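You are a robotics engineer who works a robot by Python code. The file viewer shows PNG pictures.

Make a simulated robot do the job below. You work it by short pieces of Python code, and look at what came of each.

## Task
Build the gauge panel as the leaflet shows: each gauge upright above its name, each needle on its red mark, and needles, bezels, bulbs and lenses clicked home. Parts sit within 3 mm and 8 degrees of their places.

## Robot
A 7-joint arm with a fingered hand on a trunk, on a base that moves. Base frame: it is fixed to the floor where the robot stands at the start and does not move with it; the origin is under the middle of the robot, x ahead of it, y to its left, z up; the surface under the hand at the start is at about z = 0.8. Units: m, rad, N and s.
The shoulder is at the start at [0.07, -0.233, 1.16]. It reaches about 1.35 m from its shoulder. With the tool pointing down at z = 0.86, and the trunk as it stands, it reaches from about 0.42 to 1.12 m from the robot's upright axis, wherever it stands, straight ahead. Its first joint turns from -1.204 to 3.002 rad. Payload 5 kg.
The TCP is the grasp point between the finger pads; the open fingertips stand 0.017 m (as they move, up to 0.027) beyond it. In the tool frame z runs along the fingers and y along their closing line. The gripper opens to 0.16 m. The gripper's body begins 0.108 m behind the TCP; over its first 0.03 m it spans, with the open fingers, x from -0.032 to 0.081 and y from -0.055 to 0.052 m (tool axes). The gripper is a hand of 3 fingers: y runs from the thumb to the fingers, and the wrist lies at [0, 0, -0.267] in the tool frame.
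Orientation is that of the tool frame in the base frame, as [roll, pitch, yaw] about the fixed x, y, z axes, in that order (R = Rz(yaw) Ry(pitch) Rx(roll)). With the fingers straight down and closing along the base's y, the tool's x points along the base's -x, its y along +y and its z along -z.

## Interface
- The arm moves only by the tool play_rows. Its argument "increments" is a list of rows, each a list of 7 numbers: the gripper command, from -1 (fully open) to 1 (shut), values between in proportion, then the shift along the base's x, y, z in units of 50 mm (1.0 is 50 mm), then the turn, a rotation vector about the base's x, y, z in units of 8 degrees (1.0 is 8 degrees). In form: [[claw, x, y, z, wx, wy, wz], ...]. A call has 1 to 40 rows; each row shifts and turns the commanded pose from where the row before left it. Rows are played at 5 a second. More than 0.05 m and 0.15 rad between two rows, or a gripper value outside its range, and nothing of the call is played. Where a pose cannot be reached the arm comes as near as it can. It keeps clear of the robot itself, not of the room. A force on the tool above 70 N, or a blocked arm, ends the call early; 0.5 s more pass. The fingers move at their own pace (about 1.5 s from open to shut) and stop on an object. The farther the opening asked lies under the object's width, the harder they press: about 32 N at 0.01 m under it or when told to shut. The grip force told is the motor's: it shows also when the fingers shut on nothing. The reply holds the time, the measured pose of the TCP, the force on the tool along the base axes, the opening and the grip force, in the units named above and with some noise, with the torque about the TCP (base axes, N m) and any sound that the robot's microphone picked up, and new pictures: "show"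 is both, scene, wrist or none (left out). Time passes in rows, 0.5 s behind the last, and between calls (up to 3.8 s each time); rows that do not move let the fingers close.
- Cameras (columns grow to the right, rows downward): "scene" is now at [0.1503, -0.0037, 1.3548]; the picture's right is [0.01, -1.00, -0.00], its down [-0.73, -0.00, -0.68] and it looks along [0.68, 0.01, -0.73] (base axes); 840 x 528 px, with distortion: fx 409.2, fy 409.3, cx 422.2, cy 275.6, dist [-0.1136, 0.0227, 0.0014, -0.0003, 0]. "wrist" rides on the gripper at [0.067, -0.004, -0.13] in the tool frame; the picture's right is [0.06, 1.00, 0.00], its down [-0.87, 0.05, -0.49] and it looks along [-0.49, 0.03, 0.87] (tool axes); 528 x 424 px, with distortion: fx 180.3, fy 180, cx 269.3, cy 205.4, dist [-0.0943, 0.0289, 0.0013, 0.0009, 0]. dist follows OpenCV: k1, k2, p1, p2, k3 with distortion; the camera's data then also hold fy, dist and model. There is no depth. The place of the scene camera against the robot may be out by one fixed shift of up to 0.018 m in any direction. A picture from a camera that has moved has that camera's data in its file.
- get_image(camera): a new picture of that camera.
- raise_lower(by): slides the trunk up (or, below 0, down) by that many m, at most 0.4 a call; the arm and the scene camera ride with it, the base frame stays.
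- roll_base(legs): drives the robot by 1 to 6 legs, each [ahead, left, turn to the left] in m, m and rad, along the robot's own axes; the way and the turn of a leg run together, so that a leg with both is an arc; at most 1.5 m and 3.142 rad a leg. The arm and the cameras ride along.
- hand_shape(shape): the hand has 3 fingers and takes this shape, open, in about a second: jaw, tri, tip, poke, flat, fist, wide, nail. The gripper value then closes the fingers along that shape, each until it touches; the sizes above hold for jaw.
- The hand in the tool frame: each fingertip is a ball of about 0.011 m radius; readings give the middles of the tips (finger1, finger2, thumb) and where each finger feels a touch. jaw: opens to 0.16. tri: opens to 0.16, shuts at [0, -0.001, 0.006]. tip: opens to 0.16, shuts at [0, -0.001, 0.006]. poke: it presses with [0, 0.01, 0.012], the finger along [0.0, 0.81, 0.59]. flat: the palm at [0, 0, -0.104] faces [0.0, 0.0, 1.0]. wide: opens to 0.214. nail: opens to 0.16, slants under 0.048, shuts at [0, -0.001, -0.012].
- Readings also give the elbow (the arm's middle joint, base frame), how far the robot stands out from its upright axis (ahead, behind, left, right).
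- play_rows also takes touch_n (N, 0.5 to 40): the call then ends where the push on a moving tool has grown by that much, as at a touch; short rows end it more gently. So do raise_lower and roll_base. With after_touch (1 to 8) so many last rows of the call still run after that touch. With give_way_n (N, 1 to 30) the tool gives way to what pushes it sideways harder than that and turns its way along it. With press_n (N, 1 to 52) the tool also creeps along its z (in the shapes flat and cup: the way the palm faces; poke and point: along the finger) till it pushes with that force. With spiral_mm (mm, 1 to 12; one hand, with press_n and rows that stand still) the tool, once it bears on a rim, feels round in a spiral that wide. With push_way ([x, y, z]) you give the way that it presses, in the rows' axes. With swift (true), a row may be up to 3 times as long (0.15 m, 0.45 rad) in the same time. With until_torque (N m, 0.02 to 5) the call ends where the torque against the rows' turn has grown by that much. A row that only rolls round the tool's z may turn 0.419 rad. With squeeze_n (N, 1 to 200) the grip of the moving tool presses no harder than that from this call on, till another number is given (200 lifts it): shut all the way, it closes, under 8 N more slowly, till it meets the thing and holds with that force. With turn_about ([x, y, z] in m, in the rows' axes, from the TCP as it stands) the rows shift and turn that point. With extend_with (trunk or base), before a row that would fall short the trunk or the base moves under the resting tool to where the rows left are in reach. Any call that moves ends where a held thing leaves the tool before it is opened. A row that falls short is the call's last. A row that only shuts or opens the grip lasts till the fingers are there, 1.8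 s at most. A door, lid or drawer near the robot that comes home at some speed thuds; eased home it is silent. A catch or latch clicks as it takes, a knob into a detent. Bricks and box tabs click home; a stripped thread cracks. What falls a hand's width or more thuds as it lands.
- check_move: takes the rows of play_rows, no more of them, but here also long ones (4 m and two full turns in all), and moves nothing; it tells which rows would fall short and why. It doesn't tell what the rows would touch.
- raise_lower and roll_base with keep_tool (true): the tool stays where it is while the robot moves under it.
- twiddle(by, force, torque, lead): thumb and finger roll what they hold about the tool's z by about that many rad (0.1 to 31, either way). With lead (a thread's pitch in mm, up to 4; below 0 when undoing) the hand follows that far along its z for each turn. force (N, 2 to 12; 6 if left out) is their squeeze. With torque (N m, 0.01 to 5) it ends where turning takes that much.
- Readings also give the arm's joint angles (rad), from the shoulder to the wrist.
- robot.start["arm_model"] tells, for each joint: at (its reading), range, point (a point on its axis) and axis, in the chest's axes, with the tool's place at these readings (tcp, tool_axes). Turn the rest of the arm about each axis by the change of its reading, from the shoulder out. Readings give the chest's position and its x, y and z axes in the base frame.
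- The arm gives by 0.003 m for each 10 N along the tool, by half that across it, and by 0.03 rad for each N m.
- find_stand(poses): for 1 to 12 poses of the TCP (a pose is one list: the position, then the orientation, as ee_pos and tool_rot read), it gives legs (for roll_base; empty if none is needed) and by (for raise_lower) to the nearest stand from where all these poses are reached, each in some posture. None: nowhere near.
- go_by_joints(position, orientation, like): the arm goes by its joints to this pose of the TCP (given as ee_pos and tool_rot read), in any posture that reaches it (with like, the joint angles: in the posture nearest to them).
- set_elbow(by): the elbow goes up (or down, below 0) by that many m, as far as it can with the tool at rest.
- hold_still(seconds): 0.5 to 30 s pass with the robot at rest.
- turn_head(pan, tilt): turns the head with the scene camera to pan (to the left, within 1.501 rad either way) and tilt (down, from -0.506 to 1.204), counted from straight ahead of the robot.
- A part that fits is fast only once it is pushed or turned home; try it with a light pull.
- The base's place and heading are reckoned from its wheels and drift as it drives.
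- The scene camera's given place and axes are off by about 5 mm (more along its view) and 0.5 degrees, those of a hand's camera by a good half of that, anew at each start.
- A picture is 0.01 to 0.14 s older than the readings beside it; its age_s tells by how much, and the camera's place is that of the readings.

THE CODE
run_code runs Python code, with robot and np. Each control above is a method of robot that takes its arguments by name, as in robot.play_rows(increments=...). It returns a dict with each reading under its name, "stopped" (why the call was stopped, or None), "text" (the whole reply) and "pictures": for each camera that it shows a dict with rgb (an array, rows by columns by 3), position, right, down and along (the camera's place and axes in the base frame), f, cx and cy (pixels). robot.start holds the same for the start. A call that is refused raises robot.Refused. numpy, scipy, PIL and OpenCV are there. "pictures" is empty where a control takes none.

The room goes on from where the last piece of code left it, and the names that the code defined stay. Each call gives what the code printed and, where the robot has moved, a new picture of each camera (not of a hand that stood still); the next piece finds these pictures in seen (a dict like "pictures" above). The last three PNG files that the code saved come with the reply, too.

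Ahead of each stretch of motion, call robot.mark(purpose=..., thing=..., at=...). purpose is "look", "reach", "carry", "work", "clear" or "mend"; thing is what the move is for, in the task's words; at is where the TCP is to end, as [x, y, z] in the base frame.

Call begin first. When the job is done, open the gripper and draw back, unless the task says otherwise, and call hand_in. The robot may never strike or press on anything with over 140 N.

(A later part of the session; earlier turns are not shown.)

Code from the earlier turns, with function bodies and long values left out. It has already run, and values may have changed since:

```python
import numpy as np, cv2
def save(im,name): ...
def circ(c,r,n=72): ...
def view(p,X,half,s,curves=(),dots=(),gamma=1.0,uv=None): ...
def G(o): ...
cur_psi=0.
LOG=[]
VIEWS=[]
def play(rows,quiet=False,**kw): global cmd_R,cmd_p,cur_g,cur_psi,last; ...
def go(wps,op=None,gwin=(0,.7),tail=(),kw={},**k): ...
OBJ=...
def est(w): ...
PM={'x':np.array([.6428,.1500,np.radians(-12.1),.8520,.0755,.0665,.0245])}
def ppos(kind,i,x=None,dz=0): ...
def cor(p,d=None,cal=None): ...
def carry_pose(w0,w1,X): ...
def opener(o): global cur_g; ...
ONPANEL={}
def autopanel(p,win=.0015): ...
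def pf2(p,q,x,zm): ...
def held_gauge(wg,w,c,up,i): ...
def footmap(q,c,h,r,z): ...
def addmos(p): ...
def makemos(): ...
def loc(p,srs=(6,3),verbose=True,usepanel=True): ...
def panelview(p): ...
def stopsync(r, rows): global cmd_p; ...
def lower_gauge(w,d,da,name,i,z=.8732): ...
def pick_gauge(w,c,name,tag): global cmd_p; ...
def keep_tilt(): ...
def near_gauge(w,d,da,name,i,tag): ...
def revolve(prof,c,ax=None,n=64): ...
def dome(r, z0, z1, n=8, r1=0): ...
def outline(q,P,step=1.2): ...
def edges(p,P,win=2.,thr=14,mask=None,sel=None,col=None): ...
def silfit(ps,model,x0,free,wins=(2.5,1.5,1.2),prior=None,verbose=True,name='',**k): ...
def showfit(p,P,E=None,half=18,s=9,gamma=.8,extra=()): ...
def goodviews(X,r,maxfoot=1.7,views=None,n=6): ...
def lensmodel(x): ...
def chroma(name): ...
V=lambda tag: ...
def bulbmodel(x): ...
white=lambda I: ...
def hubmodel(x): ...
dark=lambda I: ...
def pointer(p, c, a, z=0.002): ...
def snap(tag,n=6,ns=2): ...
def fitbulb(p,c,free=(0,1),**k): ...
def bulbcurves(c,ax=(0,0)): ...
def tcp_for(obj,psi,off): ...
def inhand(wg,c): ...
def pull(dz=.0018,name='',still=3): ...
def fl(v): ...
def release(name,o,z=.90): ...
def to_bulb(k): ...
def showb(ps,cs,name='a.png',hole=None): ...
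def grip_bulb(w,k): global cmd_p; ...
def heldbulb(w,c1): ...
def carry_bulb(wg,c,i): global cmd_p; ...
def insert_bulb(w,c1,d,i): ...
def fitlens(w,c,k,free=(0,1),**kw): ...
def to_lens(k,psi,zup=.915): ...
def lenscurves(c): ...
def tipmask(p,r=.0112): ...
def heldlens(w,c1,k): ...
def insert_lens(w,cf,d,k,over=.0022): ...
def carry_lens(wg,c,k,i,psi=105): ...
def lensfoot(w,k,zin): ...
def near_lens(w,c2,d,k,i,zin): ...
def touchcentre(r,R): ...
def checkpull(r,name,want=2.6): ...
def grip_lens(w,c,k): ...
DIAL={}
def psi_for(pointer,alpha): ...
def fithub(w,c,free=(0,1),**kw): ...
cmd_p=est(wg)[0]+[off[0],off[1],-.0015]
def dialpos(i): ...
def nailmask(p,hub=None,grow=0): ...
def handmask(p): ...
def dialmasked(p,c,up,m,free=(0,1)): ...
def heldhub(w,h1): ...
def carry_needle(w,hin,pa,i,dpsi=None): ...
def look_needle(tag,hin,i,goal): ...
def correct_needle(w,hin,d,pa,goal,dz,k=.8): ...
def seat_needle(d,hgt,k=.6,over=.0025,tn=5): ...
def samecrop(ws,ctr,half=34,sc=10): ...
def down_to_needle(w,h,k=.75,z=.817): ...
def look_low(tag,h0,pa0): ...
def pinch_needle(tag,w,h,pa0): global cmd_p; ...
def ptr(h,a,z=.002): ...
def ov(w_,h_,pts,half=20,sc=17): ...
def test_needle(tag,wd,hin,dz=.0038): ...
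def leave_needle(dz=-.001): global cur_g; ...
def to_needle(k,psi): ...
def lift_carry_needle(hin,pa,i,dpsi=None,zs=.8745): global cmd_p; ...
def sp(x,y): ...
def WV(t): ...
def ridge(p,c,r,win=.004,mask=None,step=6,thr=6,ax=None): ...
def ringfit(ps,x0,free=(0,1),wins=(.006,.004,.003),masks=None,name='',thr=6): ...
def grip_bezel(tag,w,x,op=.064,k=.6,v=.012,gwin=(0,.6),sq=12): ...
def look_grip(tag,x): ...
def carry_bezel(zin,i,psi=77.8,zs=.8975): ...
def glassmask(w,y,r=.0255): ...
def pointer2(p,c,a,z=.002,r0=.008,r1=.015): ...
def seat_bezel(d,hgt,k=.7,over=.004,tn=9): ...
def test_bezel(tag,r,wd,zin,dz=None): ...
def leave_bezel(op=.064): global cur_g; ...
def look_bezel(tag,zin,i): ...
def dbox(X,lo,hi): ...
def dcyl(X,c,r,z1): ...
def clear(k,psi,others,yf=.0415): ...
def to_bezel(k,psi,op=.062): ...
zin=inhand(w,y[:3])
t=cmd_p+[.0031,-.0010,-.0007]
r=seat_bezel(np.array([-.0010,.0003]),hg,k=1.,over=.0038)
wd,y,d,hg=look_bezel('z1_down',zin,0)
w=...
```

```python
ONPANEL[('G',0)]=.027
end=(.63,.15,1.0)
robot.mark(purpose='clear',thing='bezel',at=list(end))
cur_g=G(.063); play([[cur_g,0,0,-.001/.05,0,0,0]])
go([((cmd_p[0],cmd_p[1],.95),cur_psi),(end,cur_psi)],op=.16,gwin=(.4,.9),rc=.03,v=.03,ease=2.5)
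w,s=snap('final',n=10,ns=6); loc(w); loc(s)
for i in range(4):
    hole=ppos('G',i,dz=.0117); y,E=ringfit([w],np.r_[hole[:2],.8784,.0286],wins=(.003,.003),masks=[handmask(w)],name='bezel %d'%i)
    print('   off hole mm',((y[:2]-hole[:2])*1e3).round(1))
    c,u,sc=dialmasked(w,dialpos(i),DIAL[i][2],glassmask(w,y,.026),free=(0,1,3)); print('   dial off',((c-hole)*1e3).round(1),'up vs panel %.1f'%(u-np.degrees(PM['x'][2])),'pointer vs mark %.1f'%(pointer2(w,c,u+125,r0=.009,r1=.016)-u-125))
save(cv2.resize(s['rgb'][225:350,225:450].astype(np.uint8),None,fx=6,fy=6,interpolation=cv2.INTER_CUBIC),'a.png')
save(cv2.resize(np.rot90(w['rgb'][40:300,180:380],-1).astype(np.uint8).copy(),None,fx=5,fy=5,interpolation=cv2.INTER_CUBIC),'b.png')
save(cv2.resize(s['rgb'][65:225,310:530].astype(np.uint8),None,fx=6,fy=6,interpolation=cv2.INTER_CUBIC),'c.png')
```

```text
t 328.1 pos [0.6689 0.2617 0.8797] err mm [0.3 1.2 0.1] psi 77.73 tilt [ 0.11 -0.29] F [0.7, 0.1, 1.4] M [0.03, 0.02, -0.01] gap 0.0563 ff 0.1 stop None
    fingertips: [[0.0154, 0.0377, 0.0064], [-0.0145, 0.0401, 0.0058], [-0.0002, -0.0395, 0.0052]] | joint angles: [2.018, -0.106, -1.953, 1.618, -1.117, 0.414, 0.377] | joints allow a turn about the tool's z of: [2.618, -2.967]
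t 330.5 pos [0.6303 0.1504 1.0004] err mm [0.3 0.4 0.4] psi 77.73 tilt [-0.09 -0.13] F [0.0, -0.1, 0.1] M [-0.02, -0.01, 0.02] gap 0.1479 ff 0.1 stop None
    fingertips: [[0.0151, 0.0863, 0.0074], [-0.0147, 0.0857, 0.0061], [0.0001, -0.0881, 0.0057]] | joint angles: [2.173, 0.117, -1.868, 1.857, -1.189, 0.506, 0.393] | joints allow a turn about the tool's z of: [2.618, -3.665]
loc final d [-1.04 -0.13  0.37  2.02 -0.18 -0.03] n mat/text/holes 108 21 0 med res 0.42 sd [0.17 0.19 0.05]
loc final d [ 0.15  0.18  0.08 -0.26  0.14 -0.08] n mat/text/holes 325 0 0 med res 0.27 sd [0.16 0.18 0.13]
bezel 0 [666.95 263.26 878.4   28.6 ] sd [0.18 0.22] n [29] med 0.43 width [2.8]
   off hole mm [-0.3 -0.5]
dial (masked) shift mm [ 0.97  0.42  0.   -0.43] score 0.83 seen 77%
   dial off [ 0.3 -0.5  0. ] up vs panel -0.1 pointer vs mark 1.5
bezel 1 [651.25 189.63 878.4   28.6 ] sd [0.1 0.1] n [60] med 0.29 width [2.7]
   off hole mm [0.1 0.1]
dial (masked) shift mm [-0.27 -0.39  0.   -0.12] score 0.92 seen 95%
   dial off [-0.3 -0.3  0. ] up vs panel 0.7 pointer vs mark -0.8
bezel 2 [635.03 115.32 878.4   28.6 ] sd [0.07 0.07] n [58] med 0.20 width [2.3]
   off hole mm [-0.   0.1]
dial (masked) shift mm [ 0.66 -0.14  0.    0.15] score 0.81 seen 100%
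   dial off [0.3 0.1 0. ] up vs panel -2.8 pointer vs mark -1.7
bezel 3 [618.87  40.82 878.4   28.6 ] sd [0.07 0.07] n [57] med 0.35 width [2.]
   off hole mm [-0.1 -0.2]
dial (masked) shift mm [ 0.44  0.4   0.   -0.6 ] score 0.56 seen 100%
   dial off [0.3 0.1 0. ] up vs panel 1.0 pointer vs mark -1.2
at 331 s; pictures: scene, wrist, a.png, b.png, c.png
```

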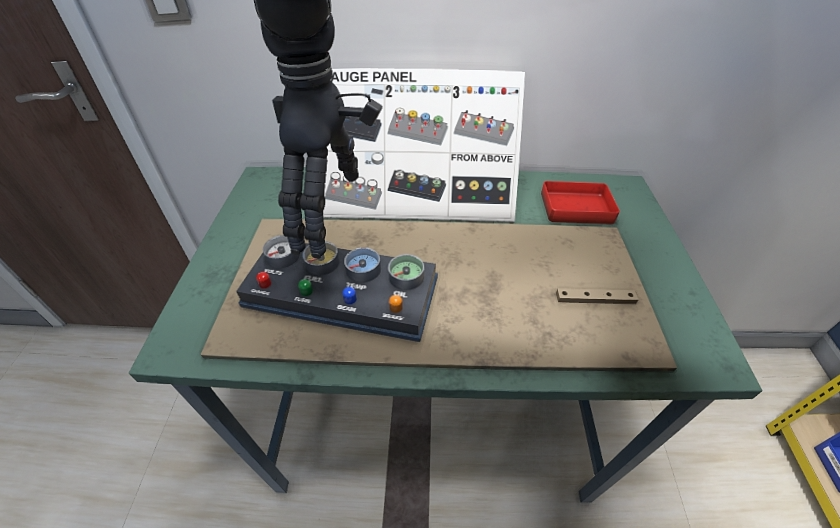

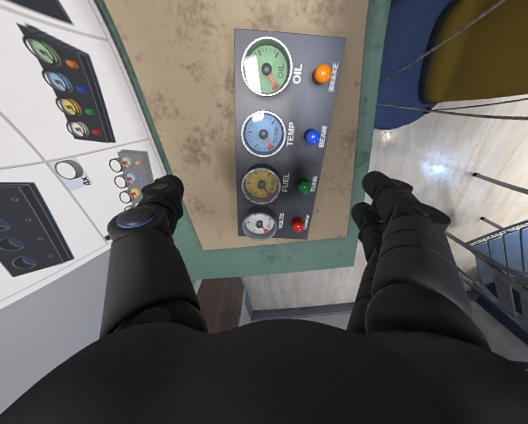

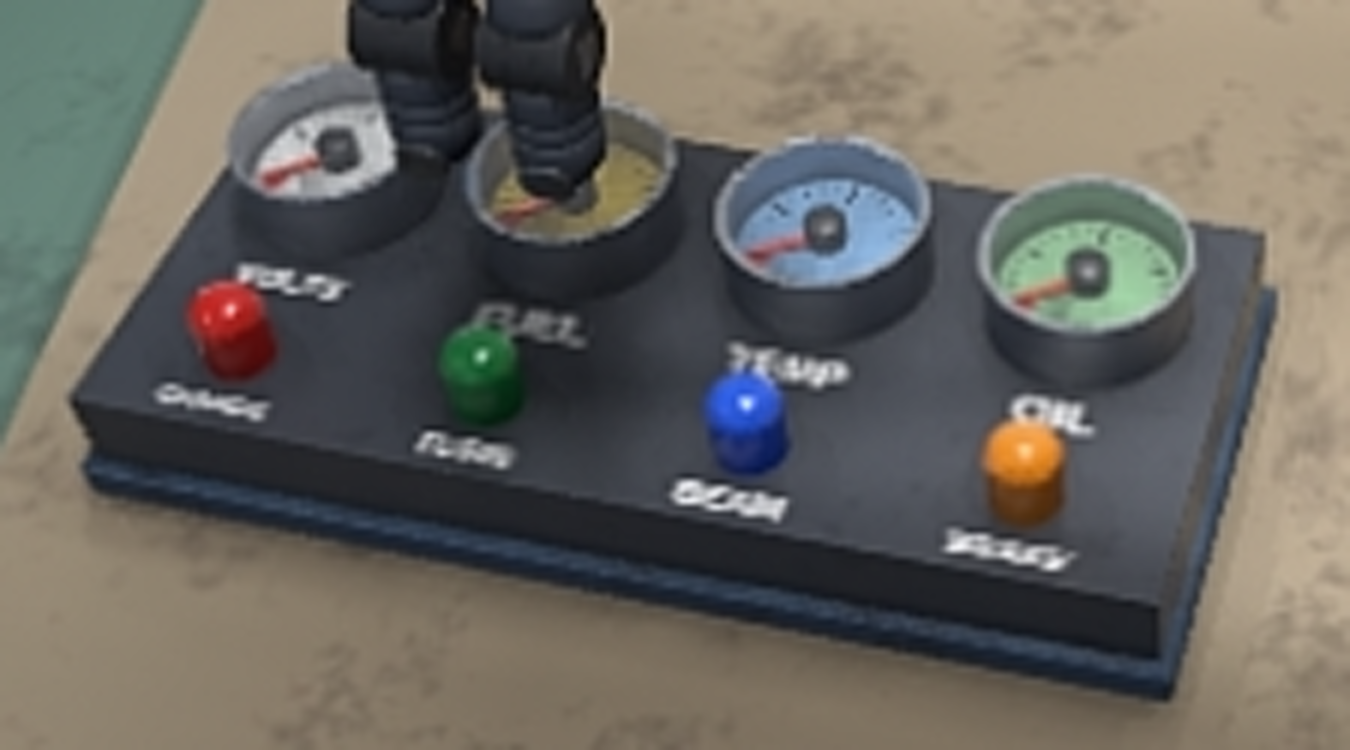

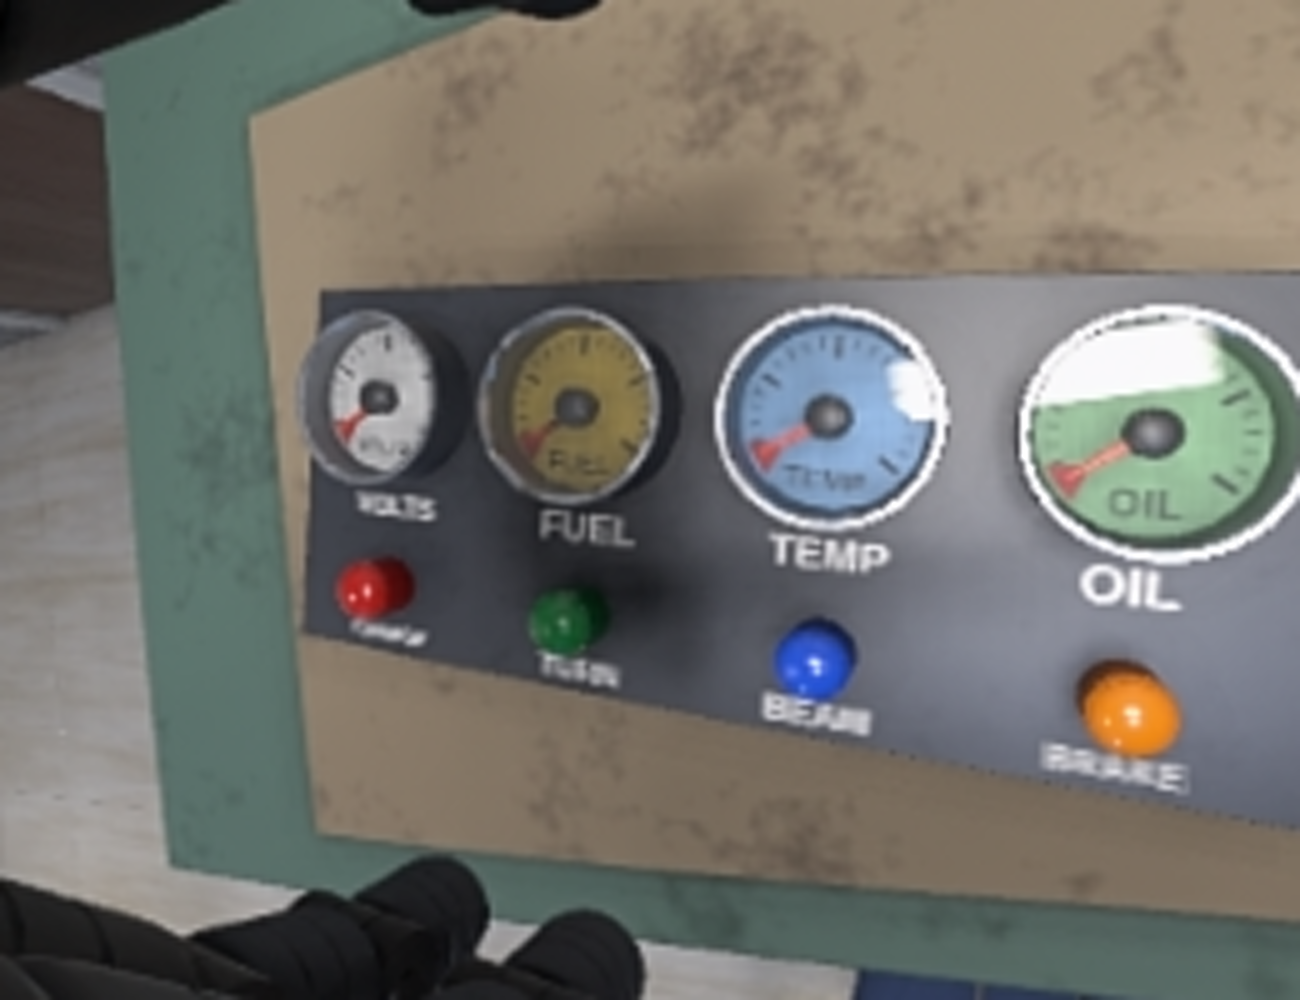

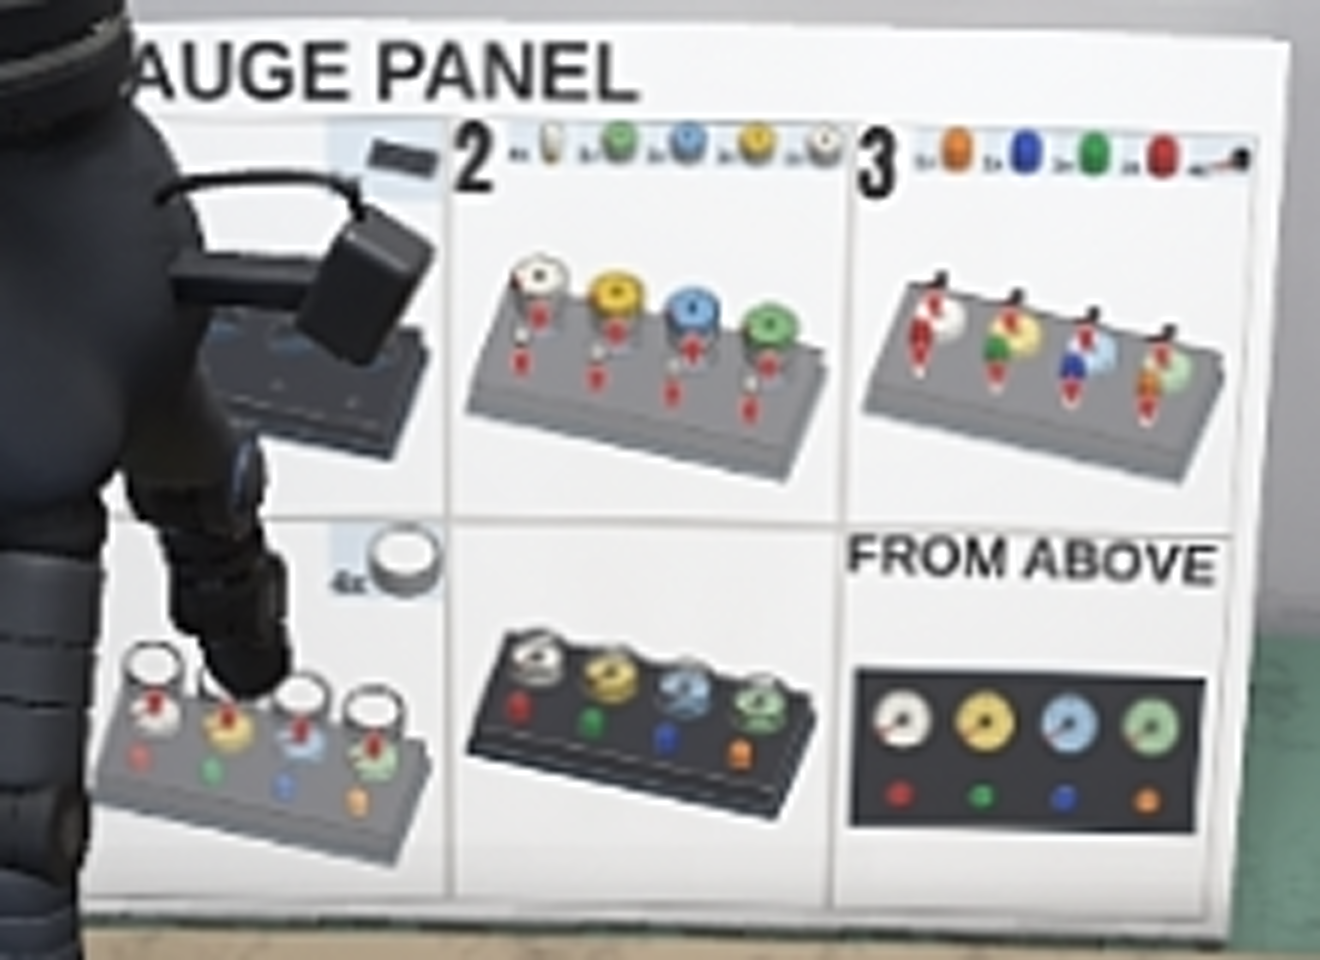

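```python
for j,(rows,kw,r) in enumerate(LOG):
    hs=[l for l in r['text'].split('\n') if 'heard' in l]
    if hs: print(j,'t %.1f'%r['time'],np.round(r['ee_pos'],4),r['wrist_force'],kw,hs,bool(r['stopped']))
jj=[j for j,(a,b,r) in enumerate(LOG) if 'pop' in r['text']]
for j in range(jj[0]-2,jj[0]+5):
    rows,kw,r=LOG[j]; print('---',j,kw,len(rows),(np.array(rows)[:,1:4].sum(0)*50).round(2),np.round(r['ee_pos'],4),r['wrist_force'],r.get('mean force'),r['finger_gap'],r['stopped'],r.get('touch'))
ims=[view(cor(WV(t)),ppos('h',i,dz=.012),22,7.5,gamma=.6,curves=[circ(ppos('h',i),.01,24),circ(ppos('h',i,dz=.02),.01,24)]) for i,t in ((0,'n2_over2'),(1,'z1_over2'),(2,'z2_over'),(3,'z4_over'))]
ims2=[view(cor(VIEWS[-1][1]),ppos('h',i,dz=.012),15,11,gamma=.6,curves=[circ(ppos('h',i),.01,24),circ(ppos('h',i,dz=.02),.01,24)]) for i in range(4)]
save(np.vstack([np.hstack(ims),np.hstack(ims2)]),'a.png')
```

```text
38 t 84.1 [0.6027 0.2857 0.8723] [2.1, -1.7, 1.8] {'touch_n': 3} ['heard: snap'] False
46 t 100.6 [0.5881 0.212  0.874 ] [0.2, 0.3, 2.9] {'touch_n': 5} ['heard: snap'] False
54 t 116.9 [0.5713 0.1367 0.8735] [-1.6, 2.4, 6.0] {'touch_n': 5} ['heard: snap'] False
62 t 134.4 [0.556  0.0652 0.8738] [0.4, -2.9, 0.5] {'touch_n': 6} ['heard: snap'] True
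70 t 148.2 [0.5579 0.0569 0.8738] [0.5, -1.0, 2.9] {'touch_n': 7} ['heard: snap'] False
78 t 165.6 [0.6035 0.2793 0.873 ] [-0.1, -2.4, 5.7] {'touch_n': 7} ['heard: snap'] False
87 t 182.7 [0.5882 0.2046 0.8779] [1.0, 2.3, 2.1] {'touch_n': 7} ['heard: snap'] True
94 t 195.9 [0.5734 0.1311 0.8746] [-3.5, 2.0, 1.5] {'touch_n': 7} ['heard: pop, snap'] False
108 t 220.4 [0.6738 0.2578 0.8644] [1.2, 1.3, 3.2] {'touch_n': 5} ['heard: snap'] False
116 t 236.0 [0.6532 0.1811 0.8633] [-1.0, -0.5, 3.7] {'touch_n': 5} ['heard: snap'] False
124 t 255.0 [0.6354 0.1071 0.8624] [0.0, 0.2, -0.3] {'touch_n': 5} ['heard: snap'] True
132 t 272.5 [0.627  0.0388 0.8626] [-0.1, -1.2, 0.1] {'touch_n': 5} ['heard: snap'] True
139 t 287.3 [0.6201 0.0416 0.8796] [-4.1, -4.7, 1.4] {'touch_n': 9} ['heard: snap'] True
145 t 301.3 [0.6367 0.1152 0.8787] [-1.2, -0.8, 2.1] {'touch_n': 9} ['heard: snap'] True
152 t 314.0 [0.6531 0.1908 0.8771] [2.1, 2.2, 6.0] {'touch_n': 9} ['heard: snap'] False
160 t 326.3 [0.6693 0.2628 0.8783] [-0.4, 0.2, 5.7] {'touch_n': 9} ['heard: snap'] False
--- 92 {'squeeze_n': 8} 1 [0 0 0] [0.7695 0.0841 0.8341] [-0.4, 0.1, 0.3] [-0.01, -0.13, 0.09] 0.0083 None [[0.0079, 0.0097, 0.0051], [-0.0082, 0.0094, 0.0053], [0.0006, -0.006, 0.0041]]
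--- 93 {} 11 [-195.77   45.44   62.67] [0.5732 0.1303 0.8964] [0.2, 0.8, 0.8] None 0.008 None [[0.0082, 0.0102, 0.0057], [-0.0082, 0.0086, 0.0047], [0.0003, -0.0066, 0.0041]]
--- 94 {'touch_n': 7} 12 [ -0.01   1.39 -24.36] [0.5734 0.1311 0.8746] [-3.5, 2.0, 1.5] None 0.0079 None [[0.0078, 0.0102, 0.0054], [-0.009, 0.0083, 0.0065], [-0.0001, -0.005, 0.0026]]
--- 95 {} 5 [0.   0.   2.05] [0.5729 0.131  0.8751] [-1.5, 4.6, -3.4] [-1.4, 4.5, -2.42] 0.0075 None [[0.008, 0.0099, 0.0053], [-0.0096, 0.0095, 0.0069], [0.0007, -0.0064, 0.0027]]
--- 96 {} 4 [-0.4  1.4  0.5] [0.573  0.1313 0.8752] [-0.5, 1.6, -4.8] [-1.05, 2.1, -5.03] 0.0074 None [[0.0082, 0.0087, 0.0049], [-0.0089, 0.0086, 0.0059], [0.0014, -0.0067, 0.0027]]
--- 97 {} 4 [-0.5  1.1 -0.5] [0.573  0.1317 0.8751] [0.0, -2.6, -3.9] [-0.21, -1.9, -3.72] 0.0074 None [[0.0092, 0.0096, 0.0048], [-0.0075, 0.0084, 0.0046], [-0.0003, -0.0061, 0.0041]]
--- 98 {} 1 [0. 0. 0.] [0.5729 0.1317 0.8747] [0.0, 0.3, 0.2] [0.56, -0.5, 0.13] 0.0258 None None
at 331 s; pictures: a.png
```

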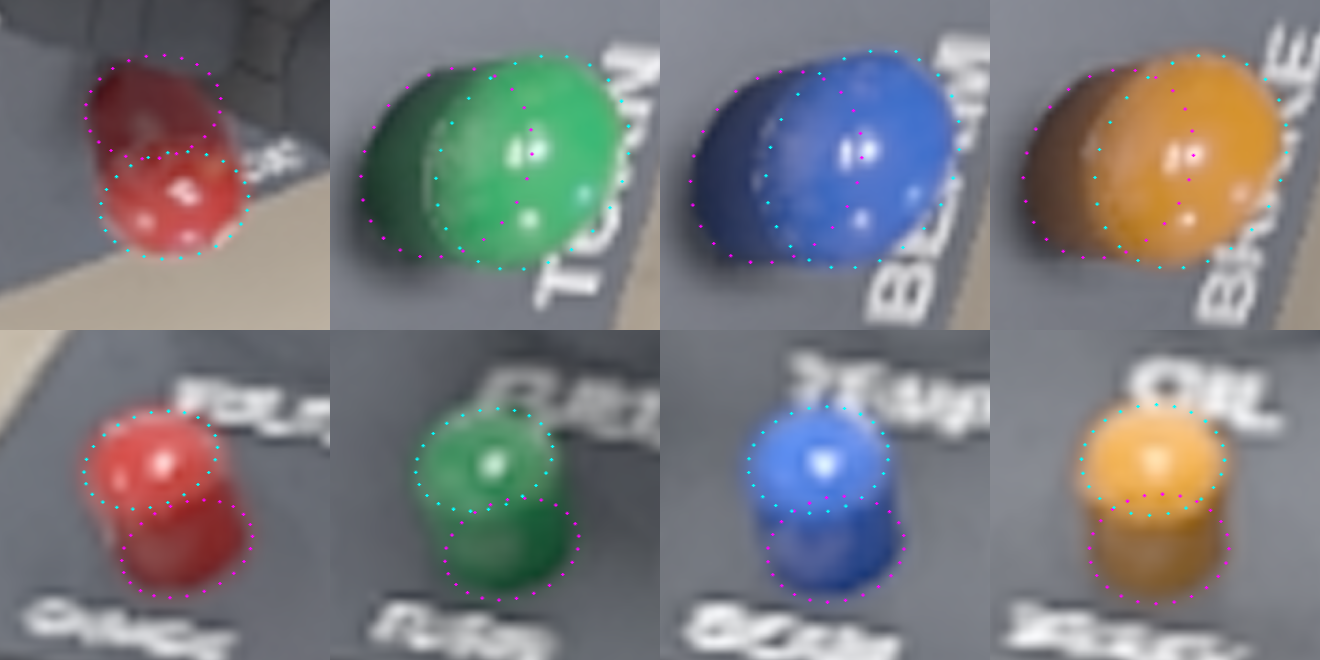

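Request:
hand_in()

```text
Handed in.
```

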